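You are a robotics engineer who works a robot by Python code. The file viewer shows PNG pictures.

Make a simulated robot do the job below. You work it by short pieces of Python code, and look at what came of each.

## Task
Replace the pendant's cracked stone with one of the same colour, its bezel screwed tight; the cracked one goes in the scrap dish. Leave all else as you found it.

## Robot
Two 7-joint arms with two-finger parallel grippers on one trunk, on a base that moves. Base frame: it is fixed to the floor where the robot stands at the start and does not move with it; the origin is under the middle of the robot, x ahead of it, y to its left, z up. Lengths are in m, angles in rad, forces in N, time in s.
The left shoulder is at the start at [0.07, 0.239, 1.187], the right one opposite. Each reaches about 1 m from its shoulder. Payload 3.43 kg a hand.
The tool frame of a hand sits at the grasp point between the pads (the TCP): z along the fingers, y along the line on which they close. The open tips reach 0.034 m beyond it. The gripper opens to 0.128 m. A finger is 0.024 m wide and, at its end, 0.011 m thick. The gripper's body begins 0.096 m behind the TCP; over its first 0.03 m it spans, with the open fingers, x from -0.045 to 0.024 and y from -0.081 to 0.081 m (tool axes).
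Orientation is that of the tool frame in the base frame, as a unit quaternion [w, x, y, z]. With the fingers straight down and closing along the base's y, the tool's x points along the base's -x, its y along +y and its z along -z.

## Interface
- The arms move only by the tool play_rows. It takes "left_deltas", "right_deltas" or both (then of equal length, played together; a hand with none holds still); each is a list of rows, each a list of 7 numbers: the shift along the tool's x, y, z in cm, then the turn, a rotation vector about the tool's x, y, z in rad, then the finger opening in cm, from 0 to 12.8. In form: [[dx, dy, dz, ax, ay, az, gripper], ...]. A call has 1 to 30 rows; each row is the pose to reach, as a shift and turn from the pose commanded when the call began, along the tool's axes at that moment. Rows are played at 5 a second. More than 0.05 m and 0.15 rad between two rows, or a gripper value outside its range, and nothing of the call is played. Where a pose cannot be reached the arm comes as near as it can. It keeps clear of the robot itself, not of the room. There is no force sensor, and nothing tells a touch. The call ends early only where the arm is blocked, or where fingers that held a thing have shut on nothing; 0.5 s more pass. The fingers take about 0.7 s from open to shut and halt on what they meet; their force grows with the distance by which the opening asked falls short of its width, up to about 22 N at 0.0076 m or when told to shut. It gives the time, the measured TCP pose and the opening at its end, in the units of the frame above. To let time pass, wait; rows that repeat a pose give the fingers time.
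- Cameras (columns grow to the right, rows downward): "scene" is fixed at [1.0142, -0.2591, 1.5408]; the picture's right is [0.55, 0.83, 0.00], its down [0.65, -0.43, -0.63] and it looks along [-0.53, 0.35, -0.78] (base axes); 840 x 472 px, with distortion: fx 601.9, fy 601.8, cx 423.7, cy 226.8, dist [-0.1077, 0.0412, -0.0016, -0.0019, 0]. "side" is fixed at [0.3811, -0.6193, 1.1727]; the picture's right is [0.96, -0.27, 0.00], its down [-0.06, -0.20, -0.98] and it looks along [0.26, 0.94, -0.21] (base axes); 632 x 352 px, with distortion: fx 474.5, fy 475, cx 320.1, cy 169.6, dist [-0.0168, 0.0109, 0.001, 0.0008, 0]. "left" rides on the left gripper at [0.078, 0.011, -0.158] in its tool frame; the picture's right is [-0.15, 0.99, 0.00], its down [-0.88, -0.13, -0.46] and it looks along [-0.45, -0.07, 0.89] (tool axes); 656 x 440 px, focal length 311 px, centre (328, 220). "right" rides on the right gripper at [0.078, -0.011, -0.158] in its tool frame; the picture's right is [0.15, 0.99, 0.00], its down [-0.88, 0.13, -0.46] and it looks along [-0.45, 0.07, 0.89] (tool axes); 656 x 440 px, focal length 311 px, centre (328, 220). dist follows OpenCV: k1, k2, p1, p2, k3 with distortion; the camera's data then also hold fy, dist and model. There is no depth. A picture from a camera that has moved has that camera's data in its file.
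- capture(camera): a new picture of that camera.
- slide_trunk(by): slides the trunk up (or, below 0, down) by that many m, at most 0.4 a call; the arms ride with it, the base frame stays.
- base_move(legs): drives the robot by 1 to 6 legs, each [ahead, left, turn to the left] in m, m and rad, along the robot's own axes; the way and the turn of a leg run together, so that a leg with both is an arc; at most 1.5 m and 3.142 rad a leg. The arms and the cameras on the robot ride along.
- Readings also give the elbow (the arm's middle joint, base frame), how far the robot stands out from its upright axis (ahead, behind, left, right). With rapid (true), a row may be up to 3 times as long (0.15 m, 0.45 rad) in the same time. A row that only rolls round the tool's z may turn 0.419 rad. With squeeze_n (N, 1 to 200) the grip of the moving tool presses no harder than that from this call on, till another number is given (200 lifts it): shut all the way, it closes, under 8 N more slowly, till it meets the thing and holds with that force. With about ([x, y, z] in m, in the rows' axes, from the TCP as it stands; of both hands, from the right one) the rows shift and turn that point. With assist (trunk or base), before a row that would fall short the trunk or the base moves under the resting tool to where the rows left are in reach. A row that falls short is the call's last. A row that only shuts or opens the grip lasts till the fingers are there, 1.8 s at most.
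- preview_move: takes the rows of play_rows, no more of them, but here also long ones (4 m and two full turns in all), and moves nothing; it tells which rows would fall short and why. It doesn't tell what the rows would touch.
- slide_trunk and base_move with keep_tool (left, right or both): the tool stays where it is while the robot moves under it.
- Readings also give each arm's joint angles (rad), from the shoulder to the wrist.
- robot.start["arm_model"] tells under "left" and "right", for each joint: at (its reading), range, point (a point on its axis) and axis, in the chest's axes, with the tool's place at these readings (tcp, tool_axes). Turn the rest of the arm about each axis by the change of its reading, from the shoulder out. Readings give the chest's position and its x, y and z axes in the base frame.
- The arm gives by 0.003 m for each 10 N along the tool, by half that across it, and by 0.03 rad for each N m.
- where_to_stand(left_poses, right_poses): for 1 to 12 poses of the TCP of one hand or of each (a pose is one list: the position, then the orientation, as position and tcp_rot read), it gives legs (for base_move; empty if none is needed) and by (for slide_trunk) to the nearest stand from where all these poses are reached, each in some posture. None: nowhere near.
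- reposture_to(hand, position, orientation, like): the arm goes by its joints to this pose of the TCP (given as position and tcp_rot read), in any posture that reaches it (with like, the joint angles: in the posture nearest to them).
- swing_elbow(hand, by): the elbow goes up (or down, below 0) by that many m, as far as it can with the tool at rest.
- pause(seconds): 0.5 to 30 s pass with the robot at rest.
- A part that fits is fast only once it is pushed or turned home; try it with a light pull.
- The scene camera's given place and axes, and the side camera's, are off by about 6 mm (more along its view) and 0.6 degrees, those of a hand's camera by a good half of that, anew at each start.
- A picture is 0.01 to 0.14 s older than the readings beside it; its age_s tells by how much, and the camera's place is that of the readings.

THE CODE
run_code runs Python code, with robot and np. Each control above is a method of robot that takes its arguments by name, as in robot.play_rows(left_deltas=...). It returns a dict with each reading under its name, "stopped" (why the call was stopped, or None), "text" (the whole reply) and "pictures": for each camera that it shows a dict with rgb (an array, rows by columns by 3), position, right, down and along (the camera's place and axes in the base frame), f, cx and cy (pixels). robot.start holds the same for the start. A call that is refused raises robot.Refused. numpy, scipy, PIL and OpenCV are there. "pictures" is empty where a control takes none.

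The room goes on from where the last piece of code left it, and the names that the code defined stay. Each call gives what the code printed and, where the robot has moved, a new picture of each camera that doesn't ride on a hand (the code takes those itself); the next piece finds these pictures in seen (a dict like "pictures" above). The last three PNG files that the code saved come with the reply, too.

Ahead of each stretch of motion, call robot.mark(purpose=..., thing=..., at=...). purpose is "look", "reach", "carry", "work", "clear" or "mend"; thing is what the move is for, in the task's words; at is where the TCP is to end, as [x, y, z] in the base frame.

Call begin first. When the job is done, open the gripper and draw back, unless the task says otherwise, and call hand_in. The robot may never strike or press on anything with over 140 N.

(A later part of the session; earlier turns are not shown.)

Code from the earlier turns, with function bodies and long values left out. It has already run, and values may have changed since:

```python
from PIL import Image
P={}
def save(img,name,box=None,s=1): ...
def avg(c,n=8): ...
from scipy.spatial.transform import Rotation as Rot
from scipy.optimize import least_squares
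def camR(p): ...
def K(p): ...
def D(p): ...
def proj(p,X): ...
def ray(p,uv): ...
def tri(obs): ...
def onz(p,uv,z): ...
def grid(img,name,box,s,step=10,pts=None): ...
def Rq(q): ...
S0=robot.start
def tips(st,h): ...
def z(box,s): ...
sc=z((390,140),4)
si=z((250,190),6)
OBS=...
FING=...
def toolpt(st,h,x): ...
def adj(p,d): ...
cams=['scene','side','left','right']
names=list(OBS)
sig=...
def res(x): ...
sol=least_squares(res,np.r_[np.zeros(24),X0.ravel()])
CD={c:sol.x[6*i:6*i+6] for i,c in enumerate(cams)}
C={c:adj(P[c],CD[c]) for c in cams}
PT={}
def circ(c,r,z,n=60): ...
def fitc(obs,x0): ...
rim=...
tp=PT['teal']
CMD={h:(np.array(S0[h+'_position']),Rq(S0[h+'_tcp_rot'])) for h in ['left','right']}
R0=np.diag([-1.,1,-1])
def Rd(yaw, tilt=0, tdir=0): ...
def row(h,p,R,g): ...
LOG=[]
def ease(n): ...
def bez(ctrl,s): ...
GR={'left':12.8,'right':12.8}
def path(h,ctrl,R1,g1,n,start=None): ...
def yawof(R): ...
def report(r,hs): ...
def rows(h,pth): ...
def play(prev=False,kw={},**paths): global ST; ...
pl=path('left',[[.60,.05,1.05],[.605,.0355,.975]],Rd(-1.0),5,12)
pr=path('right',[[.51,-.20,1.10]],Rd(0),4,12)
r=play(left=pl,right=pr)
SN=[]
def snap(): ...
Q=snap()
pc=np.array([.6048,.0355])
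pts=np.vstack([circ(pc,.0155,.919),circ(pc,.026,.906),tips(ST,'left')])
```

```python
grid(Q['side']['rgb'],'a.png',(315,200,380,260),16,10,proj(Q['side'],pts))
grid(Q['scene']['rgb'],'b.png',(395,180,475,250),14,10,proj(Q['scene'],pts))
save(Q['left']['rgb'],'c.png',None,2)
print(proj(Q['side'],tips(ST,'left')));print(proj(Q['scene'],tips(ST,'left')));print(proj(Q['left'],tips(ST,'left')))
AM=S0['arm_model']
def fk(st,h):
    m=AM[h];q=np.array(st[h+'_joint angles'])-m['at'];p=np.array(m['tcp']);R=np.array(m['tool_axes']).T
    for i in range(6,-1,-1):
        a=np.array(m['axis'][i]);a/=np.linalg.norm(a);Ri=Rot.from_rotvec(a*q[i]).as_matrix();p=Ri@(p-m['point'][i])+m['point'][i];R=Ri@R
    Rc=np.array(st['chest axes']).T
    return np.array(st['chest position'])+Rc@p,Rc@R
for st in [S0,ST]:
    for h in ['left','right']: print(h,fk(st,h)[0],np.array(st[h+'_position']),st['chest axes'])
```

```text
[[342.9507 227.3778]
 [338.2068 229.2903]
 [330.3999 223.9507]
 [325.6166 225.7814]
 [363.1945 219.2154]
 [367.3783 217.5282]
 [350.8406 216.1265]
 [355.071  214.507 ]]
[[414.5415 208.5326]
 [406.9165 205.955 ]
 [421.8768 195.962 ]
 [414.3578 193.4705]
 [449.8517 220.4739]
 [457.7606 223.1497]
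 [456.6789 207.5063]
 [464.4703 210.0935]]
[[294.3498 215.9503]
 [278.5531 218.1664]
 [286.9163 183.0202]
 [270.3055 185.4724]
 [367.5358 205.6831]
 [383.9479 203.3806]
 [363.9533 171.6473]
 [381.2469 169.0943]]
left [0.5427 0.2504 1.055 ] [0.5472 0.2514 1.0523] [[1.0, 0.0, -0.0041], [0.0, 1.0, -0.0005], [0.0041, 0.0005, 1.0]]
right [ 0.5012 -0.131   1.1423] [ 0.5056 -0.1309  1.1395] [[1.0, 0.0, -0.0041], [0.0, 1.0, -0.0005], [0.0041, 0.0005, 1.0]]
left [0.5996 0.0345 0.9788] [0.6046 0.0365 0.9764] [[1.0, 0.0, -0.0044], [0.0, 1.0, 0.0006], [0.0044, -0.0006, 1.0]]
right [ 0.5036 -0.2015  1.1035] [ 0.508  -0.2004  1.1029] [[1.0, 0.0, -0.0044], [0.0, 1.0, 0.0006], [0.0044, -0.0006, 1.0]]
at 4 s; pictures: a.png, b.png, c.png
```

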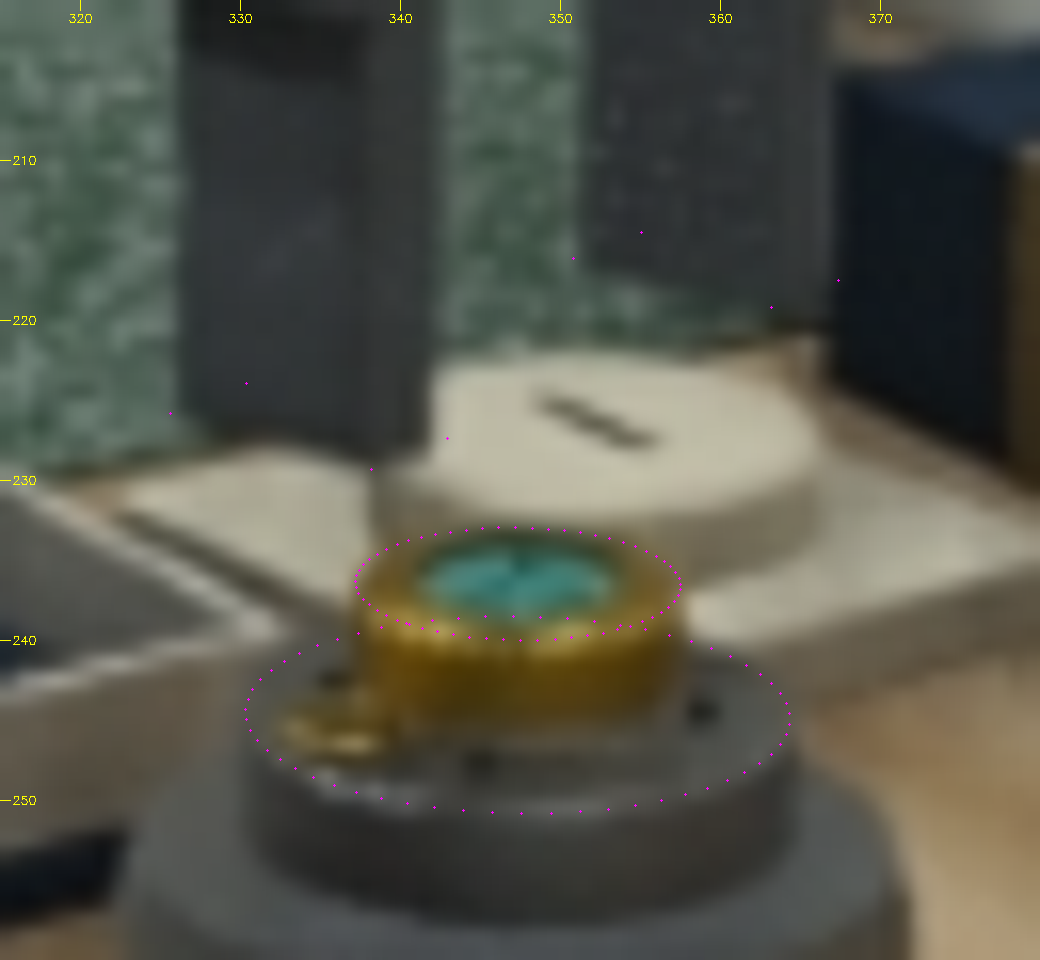

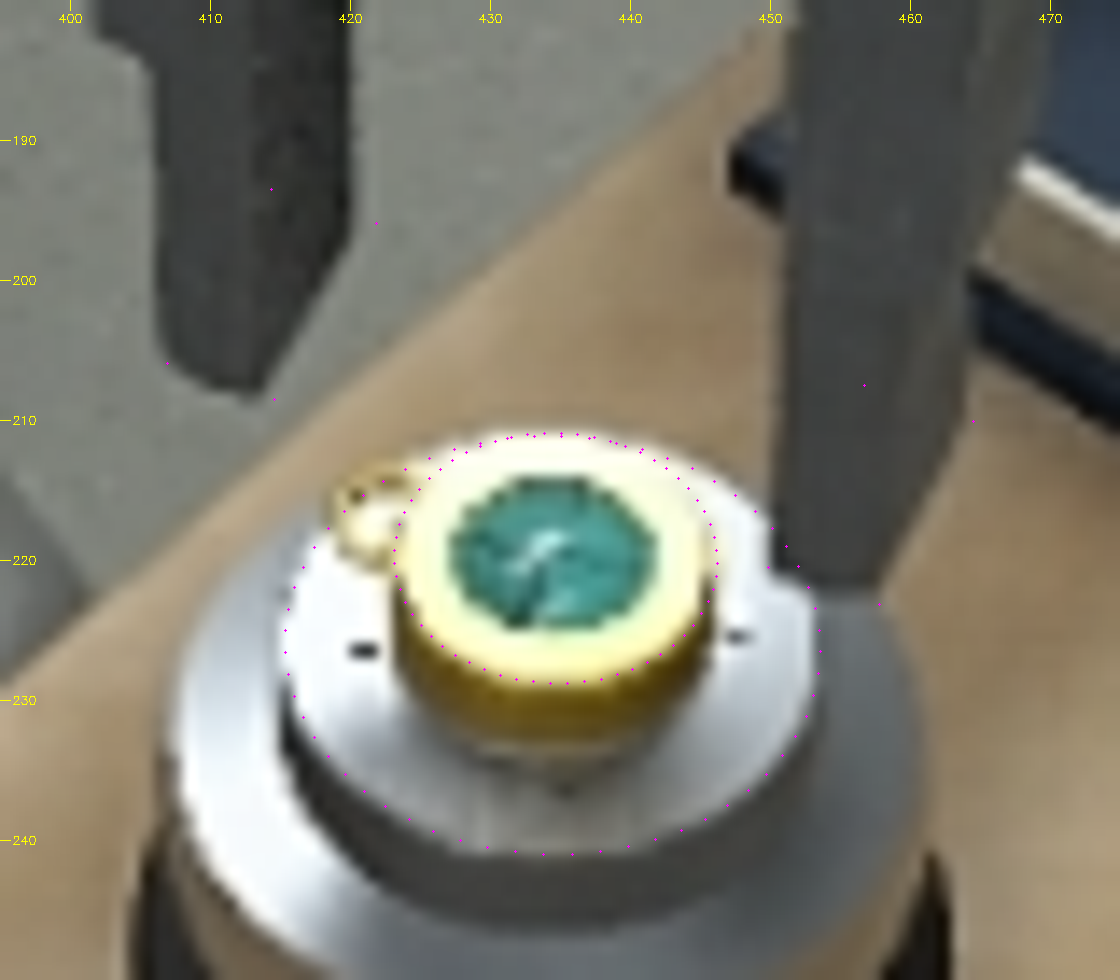

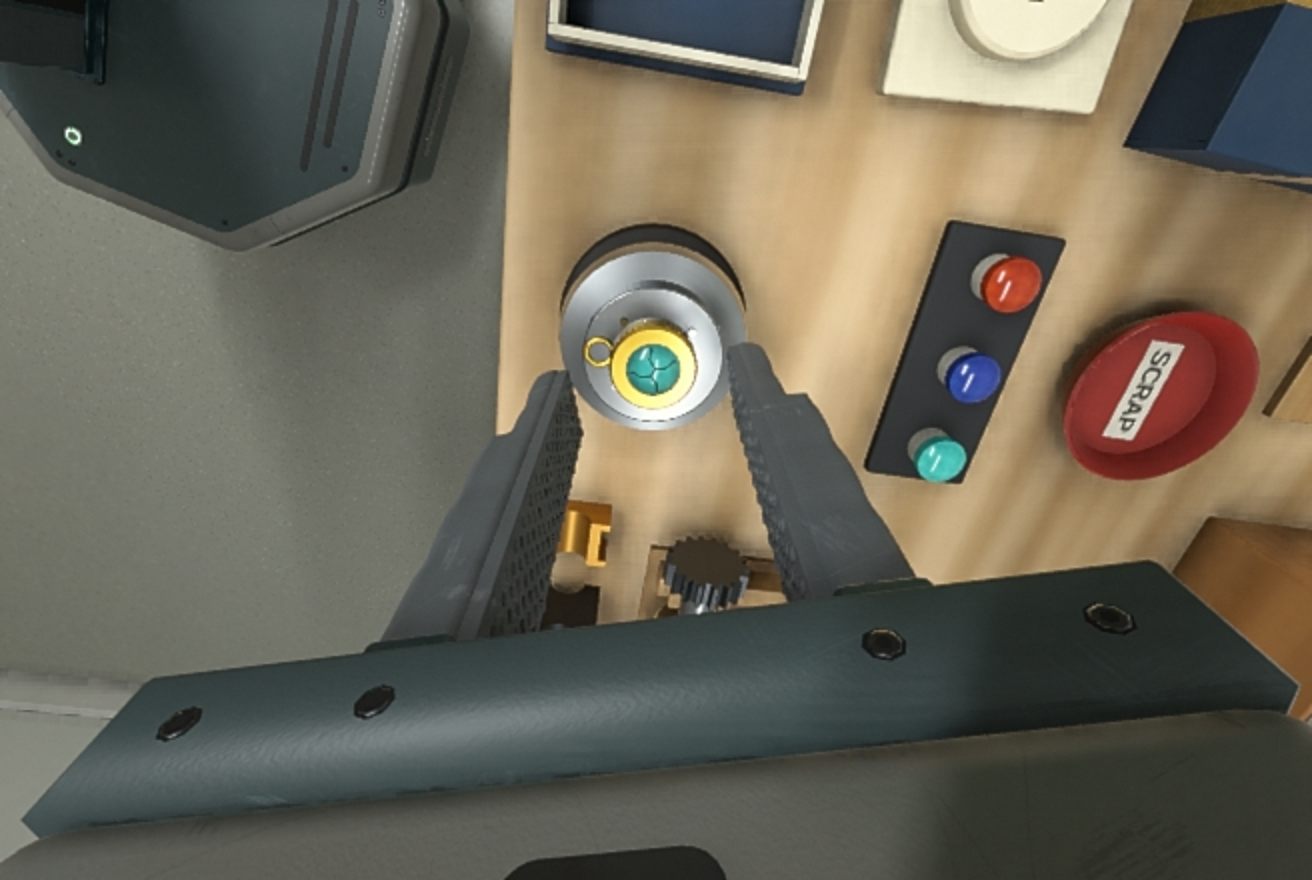

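```python
O2={n:{(c,0):uv for c,uv in d.items()} for n,d in OBS.items()}
for n,uv in dict(D=(806,81),A=(548,32),E=(883,94),H=(1095,113),t2=(950,222),t3=(1065,239),t1=(866,470),t4=(962,484),red=(1012,286),blue=(974,378),teal=(941,458),pend=(653,369.4)).items(): O2[n][('left',1)]=np.array(uv)/2
for n,uv in dict(A=(1132,357),B=(1295,344),C=(1256,474),D=(1113,486),F=(1211,499),t2=(1024,565),blue=(955,609),red=(1008,604)).items(): O2[n][('right',1)]=np.array(uv)/2
STS=[S0,ST];PS=[P,SN[0]]
MN={h:(np.mean([Rq(s[h+'_tcp_rot']).T@(p[h]['position']-s[h+'_position']) for s,p in zip(STS,PS)],0),Rot.from_matrix([Rq(s[h+'_tcp_rot']).T@camR(p[h]) for s,p in zip(STS,PS)]).mean().as_matrix()) for h in ['left','right']}
# finger obs: (cam,k,hand,sx,sy,outer,uv,sig)
FO=[(h,0,h,np.sign(x),np.sign(y),0,uv,.5) for h in FING for (x,y),uv in FING[h]]
FO+=[('left',1,'left',-1,-1,0,(291.3,217.5),.6),('left',1,'left',1,-1,0,(284.3,185.2),.5),('left',1,'left',1,1,0,(364,173.3),.5),
('right',1,'right',1,-1,0,(297.5,169.5),.6),('right',1,'right',1,1,0,(364.5,180),.6),('right',1,'right',-1,1,0,(359,211),1),
('scene',0,'left',-1,1,0,(579.5,72.5),1),('scene',0,'left',1,1,0,(568.3,64.3),1),('scene',0,'left',-1,-1,0,(509.5,103.8),1),('scene',0,'right',-1,1,0,(319.7,103.2),1),('scene',0,'right',1,1,0,(310,91.5),1),
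('scene',1,'left',-1,-1,0,(413.5,208.6),.6),('scene',1,'left',1,-1,0,(420.4,196.8),.6),('scene',1,'left',-1,1,0,(450.1,221),.6),
('side',1,'left',-1,-1,0,(342.1,228.2),.6),('side',1,'left',1,1,0,(351.4,216.8),.6),
('side',0,'left',0,-1,.005,(289.5,158.3),.7),('side',0,'left',0,1,.005,(275.3,146.4),.7),('side',0,'right',0,-1,.005,(329,139.8),.7),('side',0,'right',-1,1,0,(306.6,124.2),.7)]
def camat(h,p,R,M):
    q=dict(P[h]);q['position']=p+R@M[0];q['right'],q['down'],q['along']=(R@M[1]).T;return q
keys=[(h,k) for h in['left','right'] for k in(0,1)]
def unpack(x):
    M={h:(MN[h][0]+MN[h][1]@x[12+6*i:15+6*i],MN[h][1]@Rot.from_rotvec(x[15+6*i:18+6*i]).as_matrix()) for i,h in enumerate(['left','right'])}
    TP={(h,k):(np.array(STS[k][h+'_position'])+x[24+6*i:27+6*i],Rot.from_rotvec(x[27+6*i:30+6*i]).as_matrix()@Rq(STS[k][h+'_tcp_rot'])) for i,(h,k) in enumerate(keys)}
    CC={(h,k):camat(h,*TP[h,k],M[h]) for h,k in keys}
    for k in (0,1): CC['scene',k]=adj(P['scene'],x[:6]);CC['side',k]=adj(P['side'],x[6:12])
    return M,TP,CC
def res2(x):
    M,TP,CC=unpack(x);o=[]
    for i,c in enumerate(cams): o+=list(x[6*i:6*i+6]/sig[c])
    for i in range(4): o+=list(x[24+6*i:30+6*i]/[.0008,.0008,.0008,.002,.002,.002])
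    o+=[x[48]/.001,x[49]/.001]
    for n,Xn in zip(names,x[50:].reshape(-1,3)):
        for ck,uv in O2[n].items(): o+=list((proj(CC[ck],Xn)[0]-uv)/(0.5 if n!='pend' else .25))
    for c,k,h,sx,sy,t,uv,s in FO:
        p,R=TP[h,k];o+=list((proj(CC[c,k],p+R@[sx*(.012+x[48]),sy*(STS[k][h+'_width']/2+x[49]+t),.034])[0]-uv)/s)
    return np.array(o)
sol2=least_squares(res2,np.r_[sol.x[:24],np.zeros(26),sol.x[24:]],x_scale=.001)
print(sol2.cost,len(sol2.fun)-len(sol2.x));print(sol2.x[:48].reshape(-1,6),sol2.x[48:50])
MM,TP,CC=unpack(sol2.x)
for n,X in zip(names,sol2.x[50:].reshape(-1,3)): PT[n]=X
print({n:PT[n] for n in['pend','teal','blue','mat']})
CD['scene']=sol2.x[:6];CD['side']=sol2.x[6:12]
p,R=TP['left',1];print(p,R.T@(PT['pend']-p),'cmd',CMD['left'][0],Rot.from_matrix(R@CMD['left'][1].T).as_rotvec())
print(TP['right',1][0]-CMD['right'][0])
```

```text
126.17974139179766 160
[[ 0.0031  0.0021 -0.0135 -0.0116  0.0004 -0.0087]
 [-0.001   0.0029 -0.0035  0.0016 -0.0028  0.0042]
 [ 0.0005 -0.0024  0.0003  0.0016  0.0058  0.0054]
 [-0.0002 -0.0024  0.0057 -0.0021 -0.0031  0.0001]
 [-0.0004  0.0003  0.0001  0.0009 -0.0007 -0.0001]
 [-0.     -0.0012 -0.0008 -0.0002  0.0008  0.0005]
 [-0.0003 -0.0007  0.0007  0.0016 -0.0026  0.0019]
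 [ 0.0007  0.0016  0.0001 -0.001   0.0021 -0.0034]] [-0.0004  0.0011]
{'pend': array([0.605 , 0.0349, 0.919 ]), 'teal': array([0.7567, 0.0342, 0.8708]), 'blue': array([0.7451, 0.0745, 0.871 ]), 'mat': array([0.4856, 0.2309, 0.8487])}
[0.6046 0.0353 0.9756] [-0.0007  0.0001  0.0566] cmd [0.605  0.0355 0.975 ] [0.0025 0.0016 0.0061]
[-0.0013  0.0012  0.003 ]
at 4 s; pictures: none, as the robot has not moved
```

```python
BZ=np.array([.6054,.0351,.945])
robot.mark(purpose='reach',thing="pendant's bezel",at=list(BZ))
pl=path('left',[BZ],Rd(-1.0),4.2,5)+[(BZ,Rd(-1.0),0)]
r=play(left=pl)
def snap():
    d={c:robot.capture(camera=c)['pictures'][c] for c in cams}; d['st']=ST; d['cmd']=dict(CMD); SN.append(d)
    Q={c:adj(d[c],CD[c]) for c in cams[:2]}
    for h in cams[2:]:
        Q[h]=camat(h,np.array(ST[h+'_position']),Rq(ST[h+'_tcp_rot']),MM[h]);Q[h]['rgb']=d[h]['rgb']
    return Q
TC={h:camat(h,np.zeros(3),np.eye(3),MM[h]) for h in cams[2:]}
Q=snap()
def views(Q,h='left',tp=None,wp=None):
    grid(Q[h]['rgb'],'a.png',(270,140,390,250),8,10,None if tp is None else proj(TC[h],tp))
    grid(Q['side']['rgb'],'b.png',(315,205,380,260),15,10,None if wp is None else proj(Q['side'],wp))
    grid(Q['scene']['rgb'],'c.png',(395,185,475,255),12,10,None if wp is None else proj(Q['scene'],wp))
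views(Q,'left',circ([0,0],.0155,.0265))
```

```text
left t 5.5 pos [0.6037 0.0368 0.9472] err mm [-1.7  1.7  2.2] rot err [-0.    -0.004 -0.002] yaw -1.002 w 0.031 q [1.489, 0.344, -1.457, 1.672, -1.648, 1.662, -2.824]
stopped None chest [0.0045, -0.0014, 1.1865] [-0.0018, -0.0044, -0.0]
at 6 s; pictures: scene, side, a.png, b.png, c.png
```

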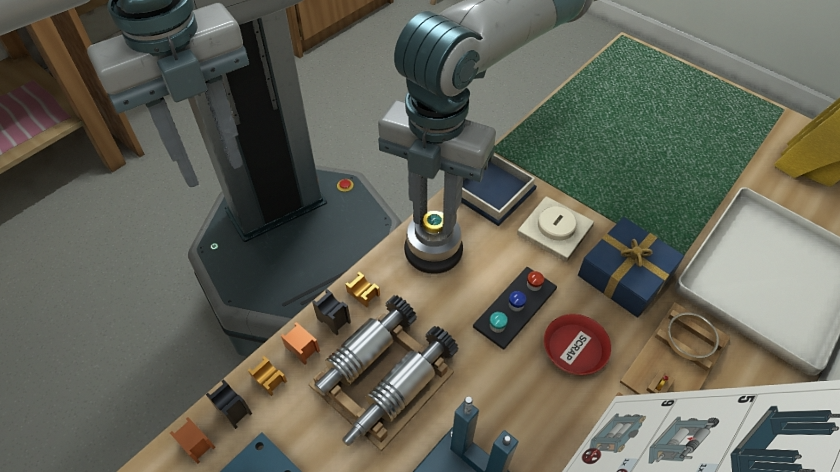

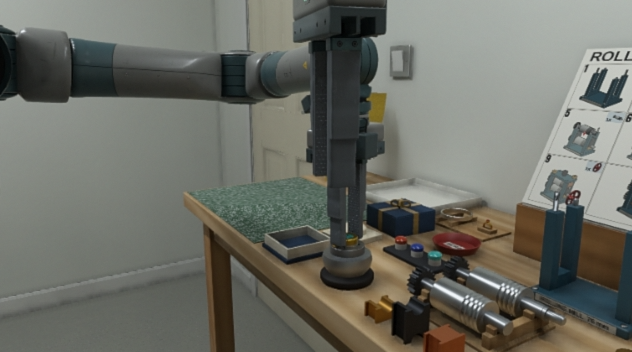

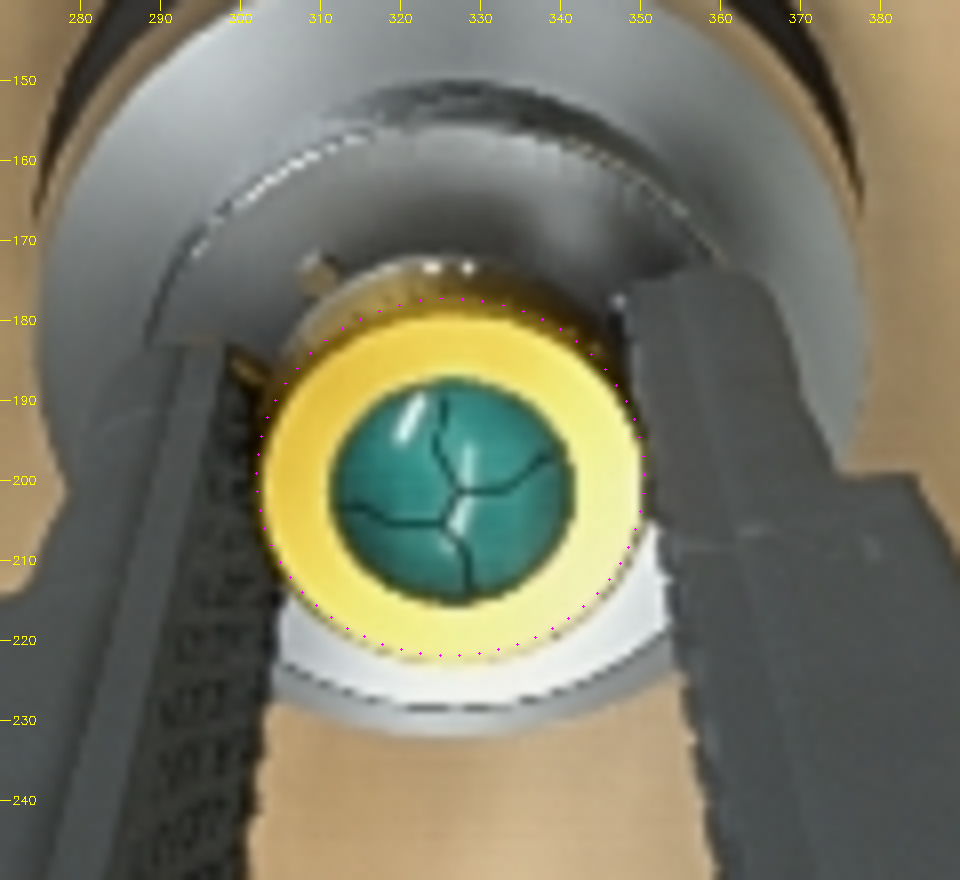

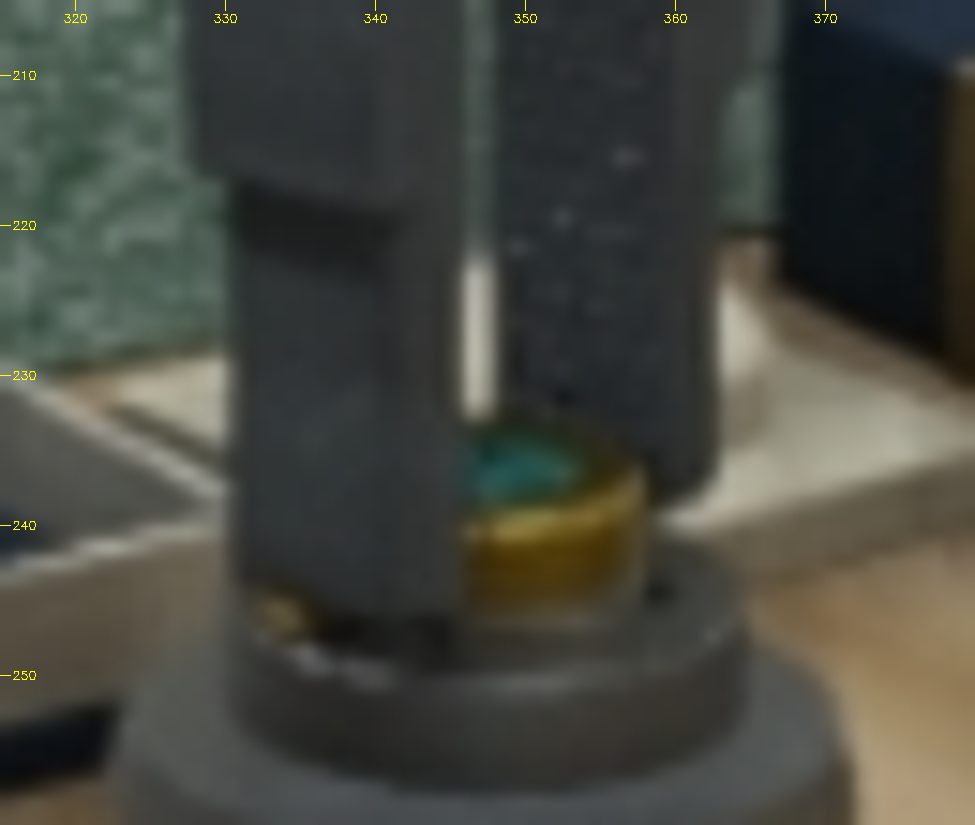

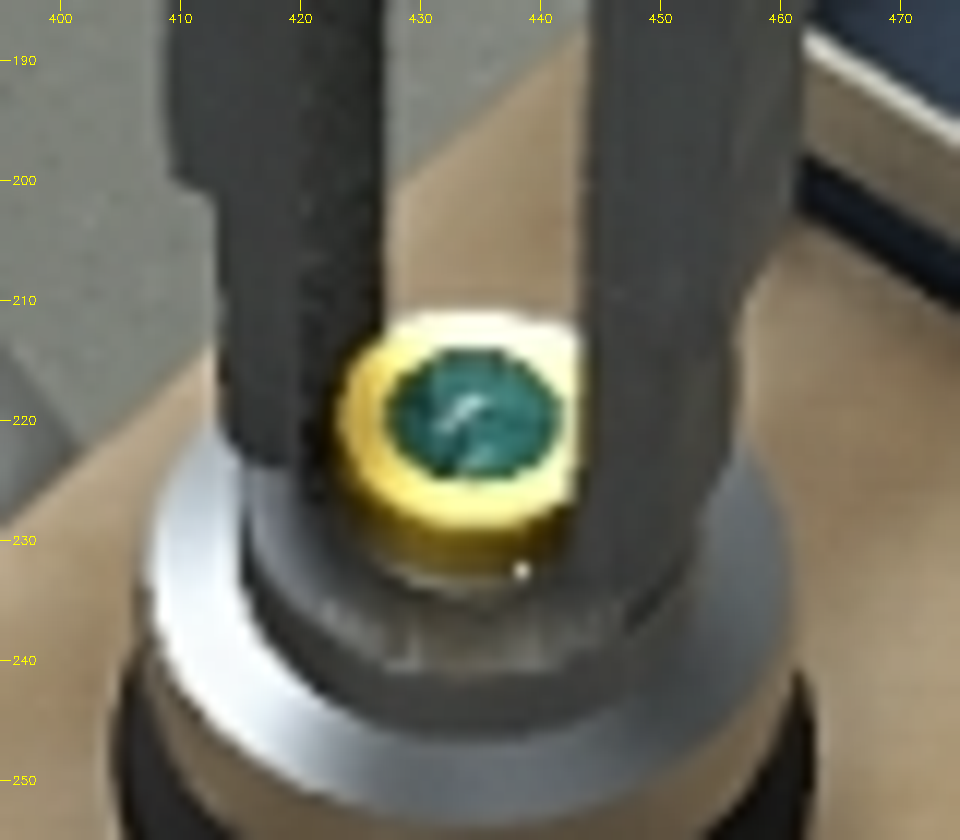

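```python
YAW={'left':-1.0}
def screw(h,y1,p1,n,g=0):
    y0=YAW[h];p0=CMD[h][0]
    return [(p0+(np.array(p1)-p0)*s,Rd(y0+(y1-y0)*s),g) for s in ease(n)]
robot.mark(purpose='work',thing="pendant's bezel",at=list(BZ))
r=play(left=screw('left',0.7,BZ,8));YAW['left']=0.7
Q=snap();views(Q,'left',circ([0,0],.0155,.0265))
```

```text
left t 7.8 pos [0.6043 0.0345 0.9466] err mm [-1.1 -0.6  1.6] rot err [0.006 0.    0.007] yaw 0.707 w 0.031 q [1.473, 0.335, -1.433, 1.665, -1.66, 1.688, -1.121]
stopped None chest [0.0053, -0.0005, 1.1859] [-0.0018, -0.0044, -0.0]
at 8 s; pictures: scene, side, a.png, b.png, c.png
```

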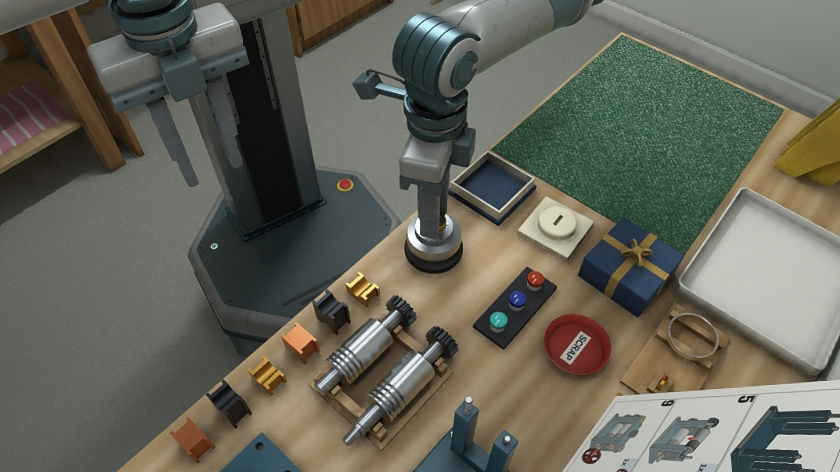

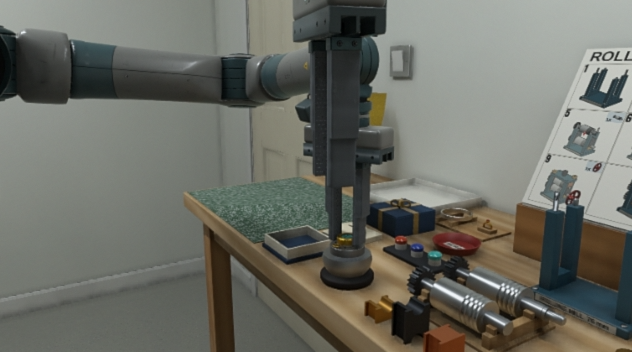

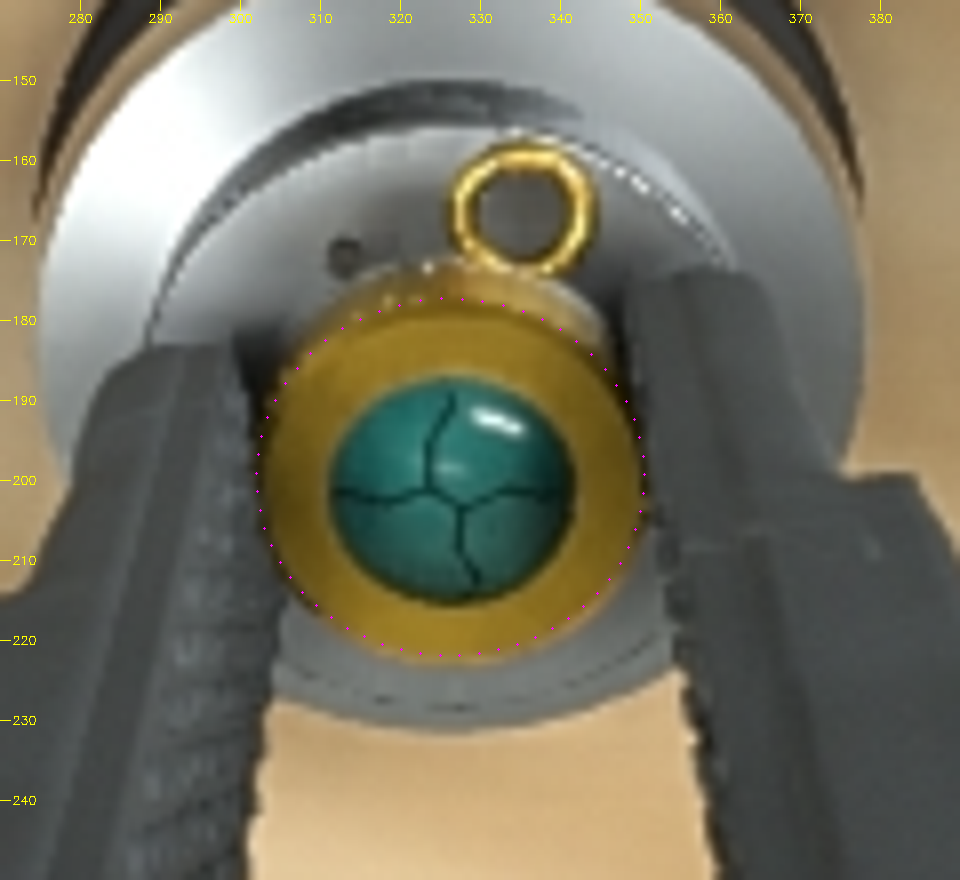

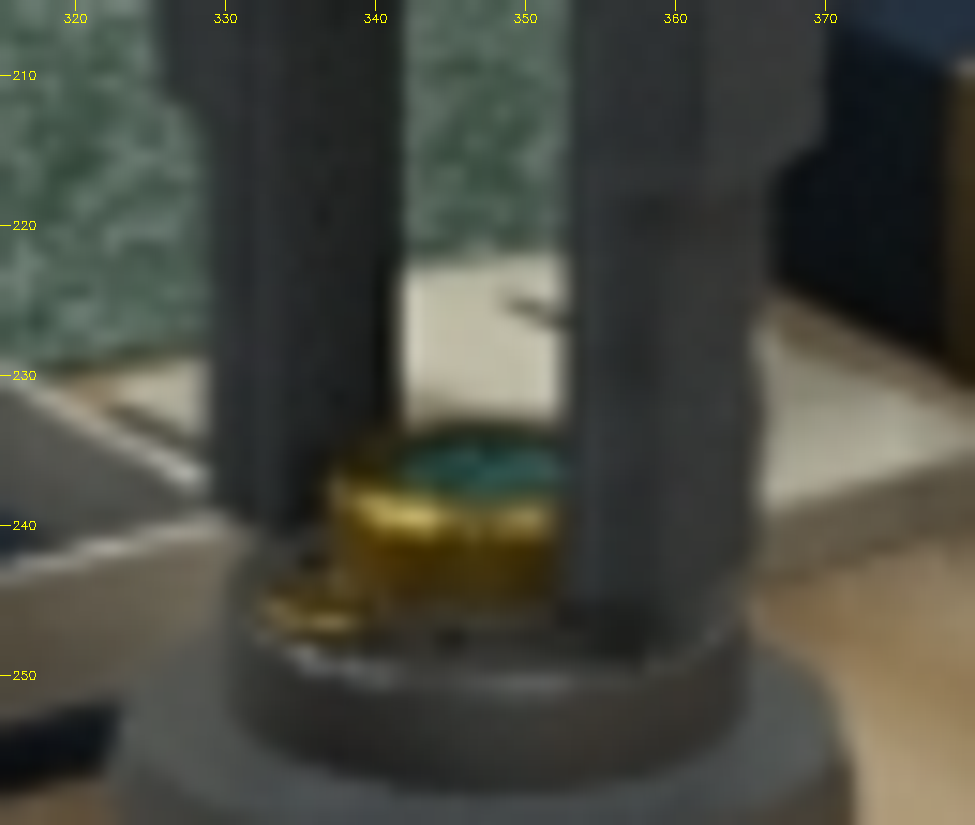

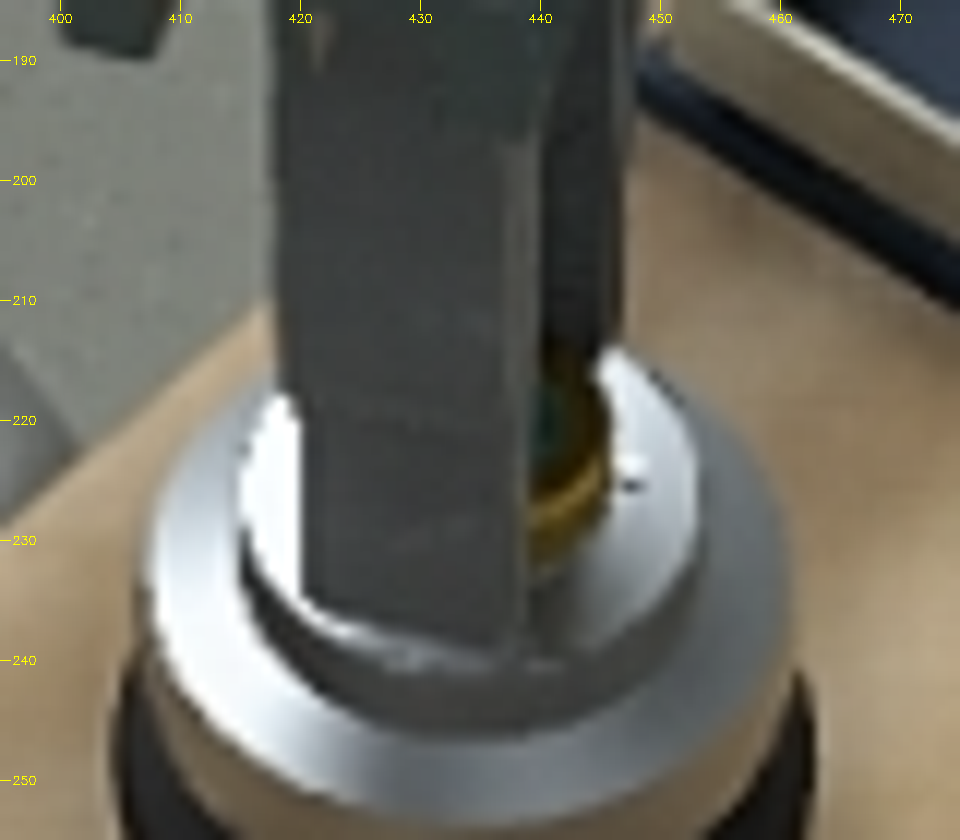

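```python
tgt=BZ+[0,0,.002]
pl=screw('left',4.6,tgt,15)
play(True,left=pl)
robot.mark(purpose='work',thing="pendant's bezel",at=list(tgt))
try:
    r=play(left=pl)
except robot.Refused as e:
    print('refused',e)
else:
    YAW['left']=4.6
    Q=snap();views(Q,'left',circ([0,0],.0155,.0265))
```

```text
every row is in reach
left t 11.2 pos [0.6049 0.037  0.9467] err mm [-0.5  1.9 -0.3] rot err [0.004 0.001 0.005] yaw -1.678 w 0.031 q [1.408, 0.328, -1.339, 1.665, -1.716, 1.763, 2.77]
stopped None chest [0.0048, -0.0016, 1.1863] [-0.0018, -0.0044, -0.0]
at 11 s; pictures: scene, side, a.png, b.png, c.png
```

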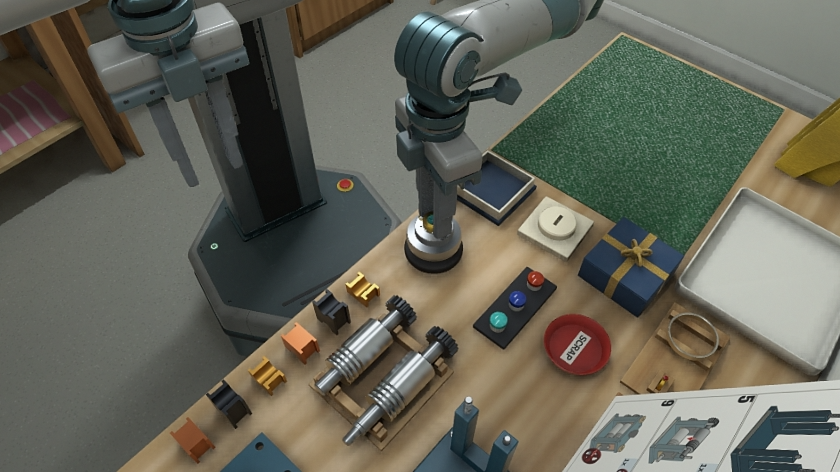

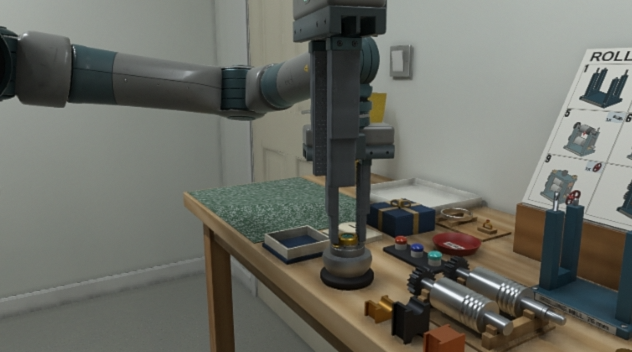

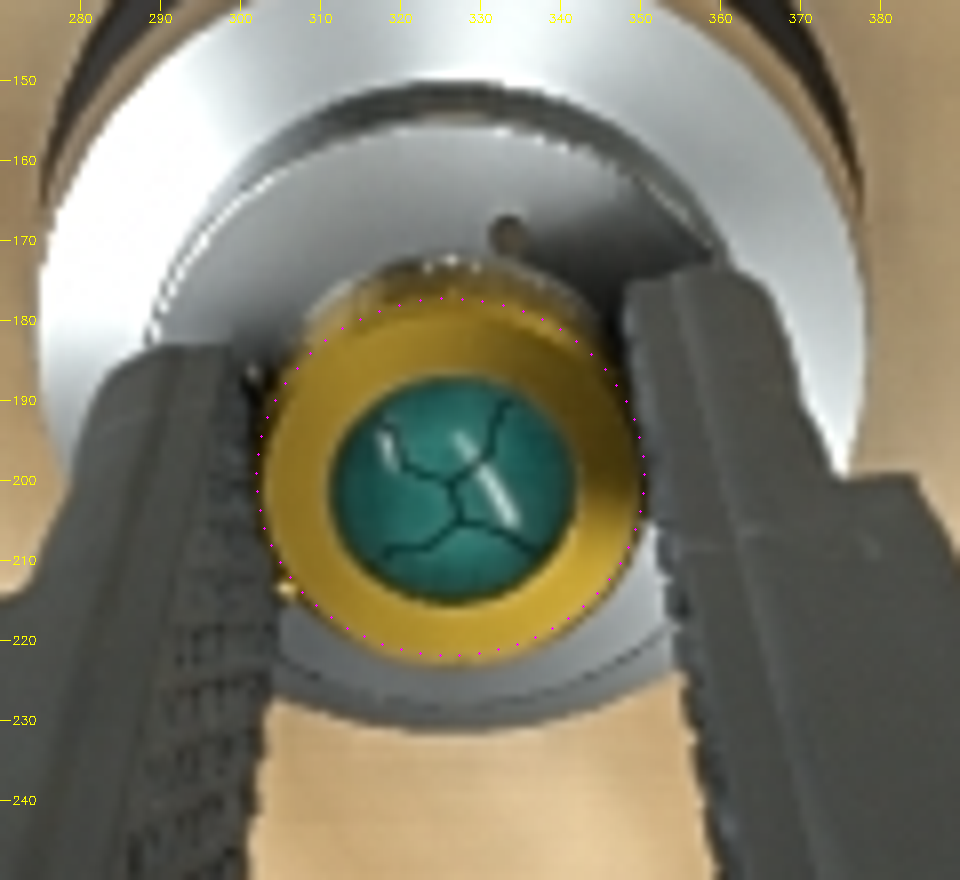

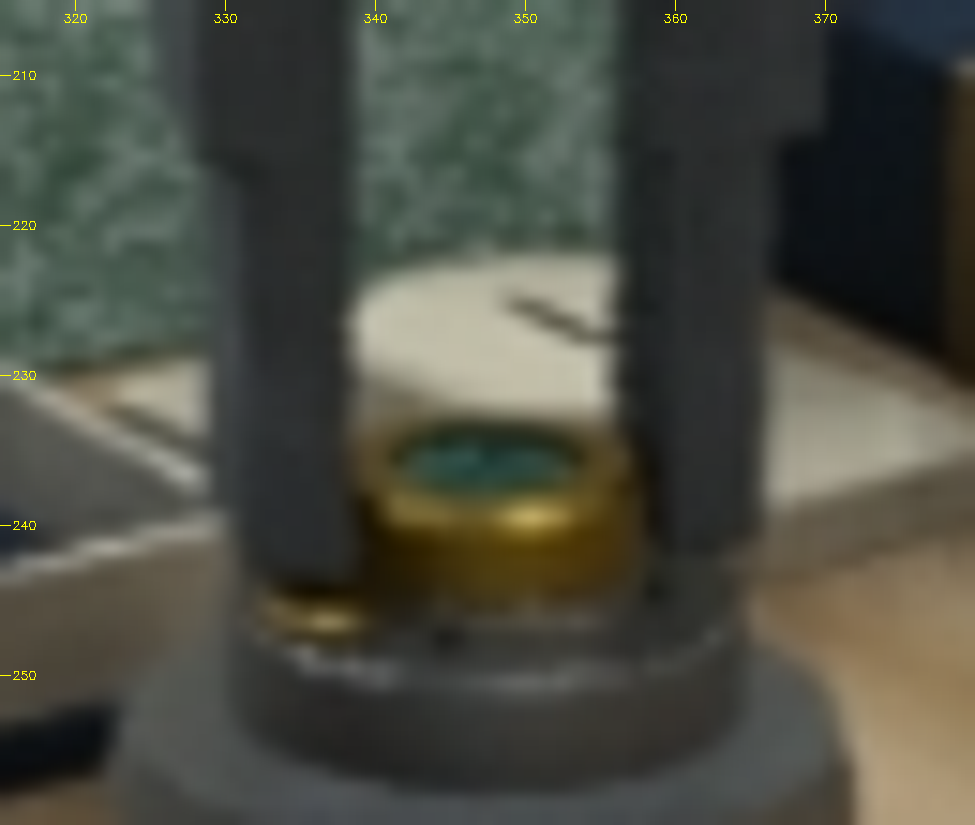

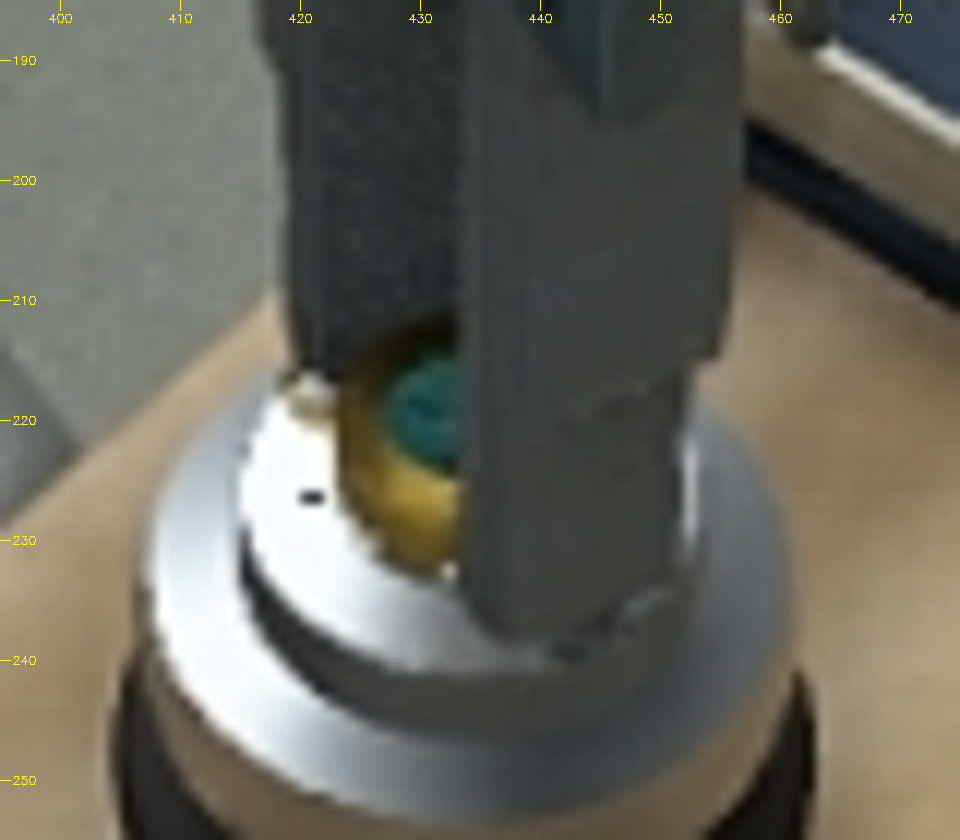

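```python
def strip(ims,box,s,name):
    a=[np.array(Image.fromarray(i).crop(box).resize(((box[2]-box[0])*s,(box[3]-box[1])*s),Image.BICUBIC)) for i in ims]
    Image.fromarray(np.hstack(a)).save(name)
ims=[P['side']['rgb']]+[s['side']['rgb'] for s in SN]
strip(ims,(340,226,355,252),20,'a.png')
for i in ims: print(np.round(i[228:249,345:351].astype(float).mean((1,2))).astype(int))
for i in ims: print(np.round((i[228:249,345:351,0].astype(float)-i[228:249,345:351,2]).mean(1)).astype(int))
```

```text
[193 192 184 167 119  68  82 111 118 115 110 114 104  61  52  52  53  61  68  56  64]
[182 181 177 168 122  64  68  93  99  95  92  96  89  58  52  52  52  60  67  52  56]
[90 89 85 85 65 43 46 54 61 59 54 74 85 53 43 45 45 49 54 45 46]
[183 182 179 170 122  54  41  57  63  60  72  93  73  43  39  39  39  46  51  42  50]
[184 184 180 170 116  50  40  57  57  58  82 105  72  50  49  49  50  54  63  51  54]
[ 26  26  25  25  23  10 -21 -54 -66 -44   8  59  82  80  72  64  53  36  20  10   5]
[ 24  24  25  25  23  12 -14 -43 -54 -36   9  54  76  77  70  63  52  36  20  11   7]
[  6   6   6   7   8   4  -9 -25 -31 -21   7  38  55  54  48  43  36  26  16  10   6]
[ 24  24  24  24  22  14  -3 -22 -27  -8  28  58  67  61  54  47  38  25  13   6   4]
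[ 25  25  25  25  24  14  -2 -18 -17   9  48  74  77  70  63  57  45  28  15   8   4]
at 11 s; pictures: a.png
```

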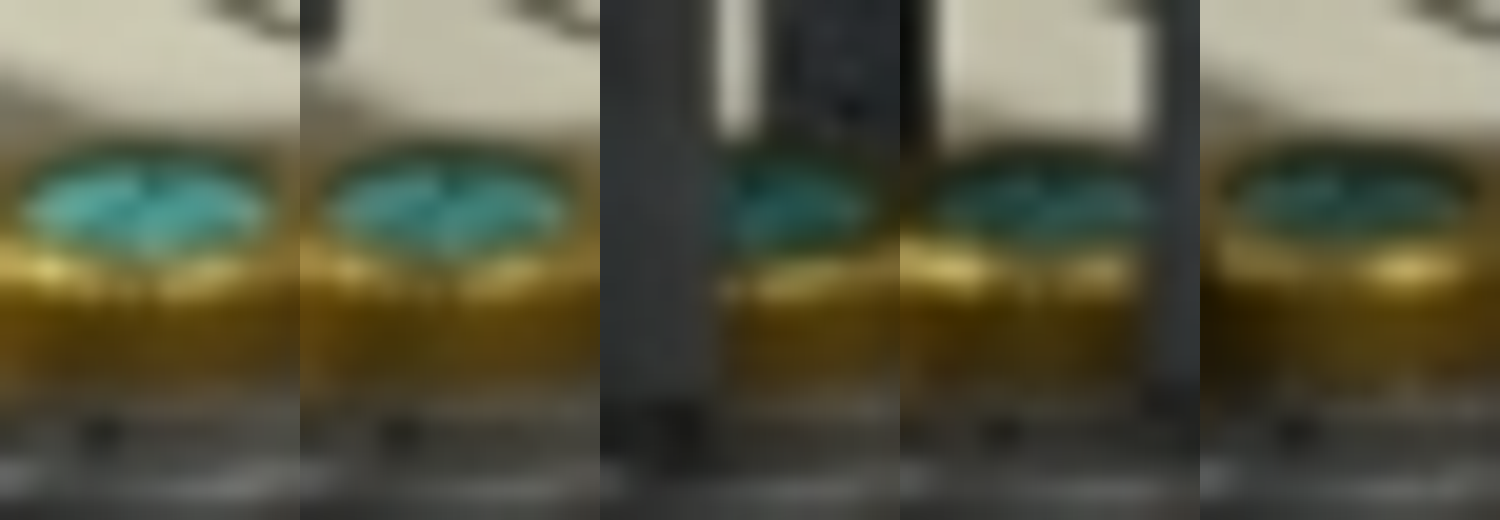

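```python
tgt=BZ+[0,0,.0042]
robot.mark(purpose='work',thing="pendant's bezel",at=list(tgt))
r=play(left=[(tgt,Rd(4.6),0)])
Q=snap();views(Q,'left',circ([0,0],.0155,.0265))
def prof(i): print(np.round(i[226:249,345:351].astype(float).mean((1,2))).astype(int),'\n',np.round((i[226:249,345:351,0].astype(float)-i[226:249,345:351,2]).mean(1)).astype(int))
for s in SN[-2:]: prof(s['side']['rgb'])
```

```text
left t 11.8 pos [0.6049 0.037  0.9468] err mm [-0.5  1.9 -2.4] rot err [0.004 0.001 0.008] yaw -1.676 w 0.031 q [1.408, 0.328, -1.339, 1.669, -1.716, 1.765, 2.773]
stopped None chest [0.0065, -0.001, 1.1859] [-0.0018, -0.0044, -0.0]
[174 185 184 184 180 170 116  50  40  57  57  58  82 105  72  50  49  49  50  54  63  51  54] 
 [ 24  24  25  25  25  25  24  14  -2 -18 -17   9  48  74  77  70  63  57  45  28  15   8   4]
[174 185 185 184 180 170 115  51  41  58  58  58  83 106  72  50  49  49  50  54  62  50  53] 
 [ 24  24  24  24  25  25  23  14  -4 -19 -18   9  48  74  78  71  64  57  44  27  14   6   4]
at 12 s; pictures: scene, side, a.png, b.png, c.png
```

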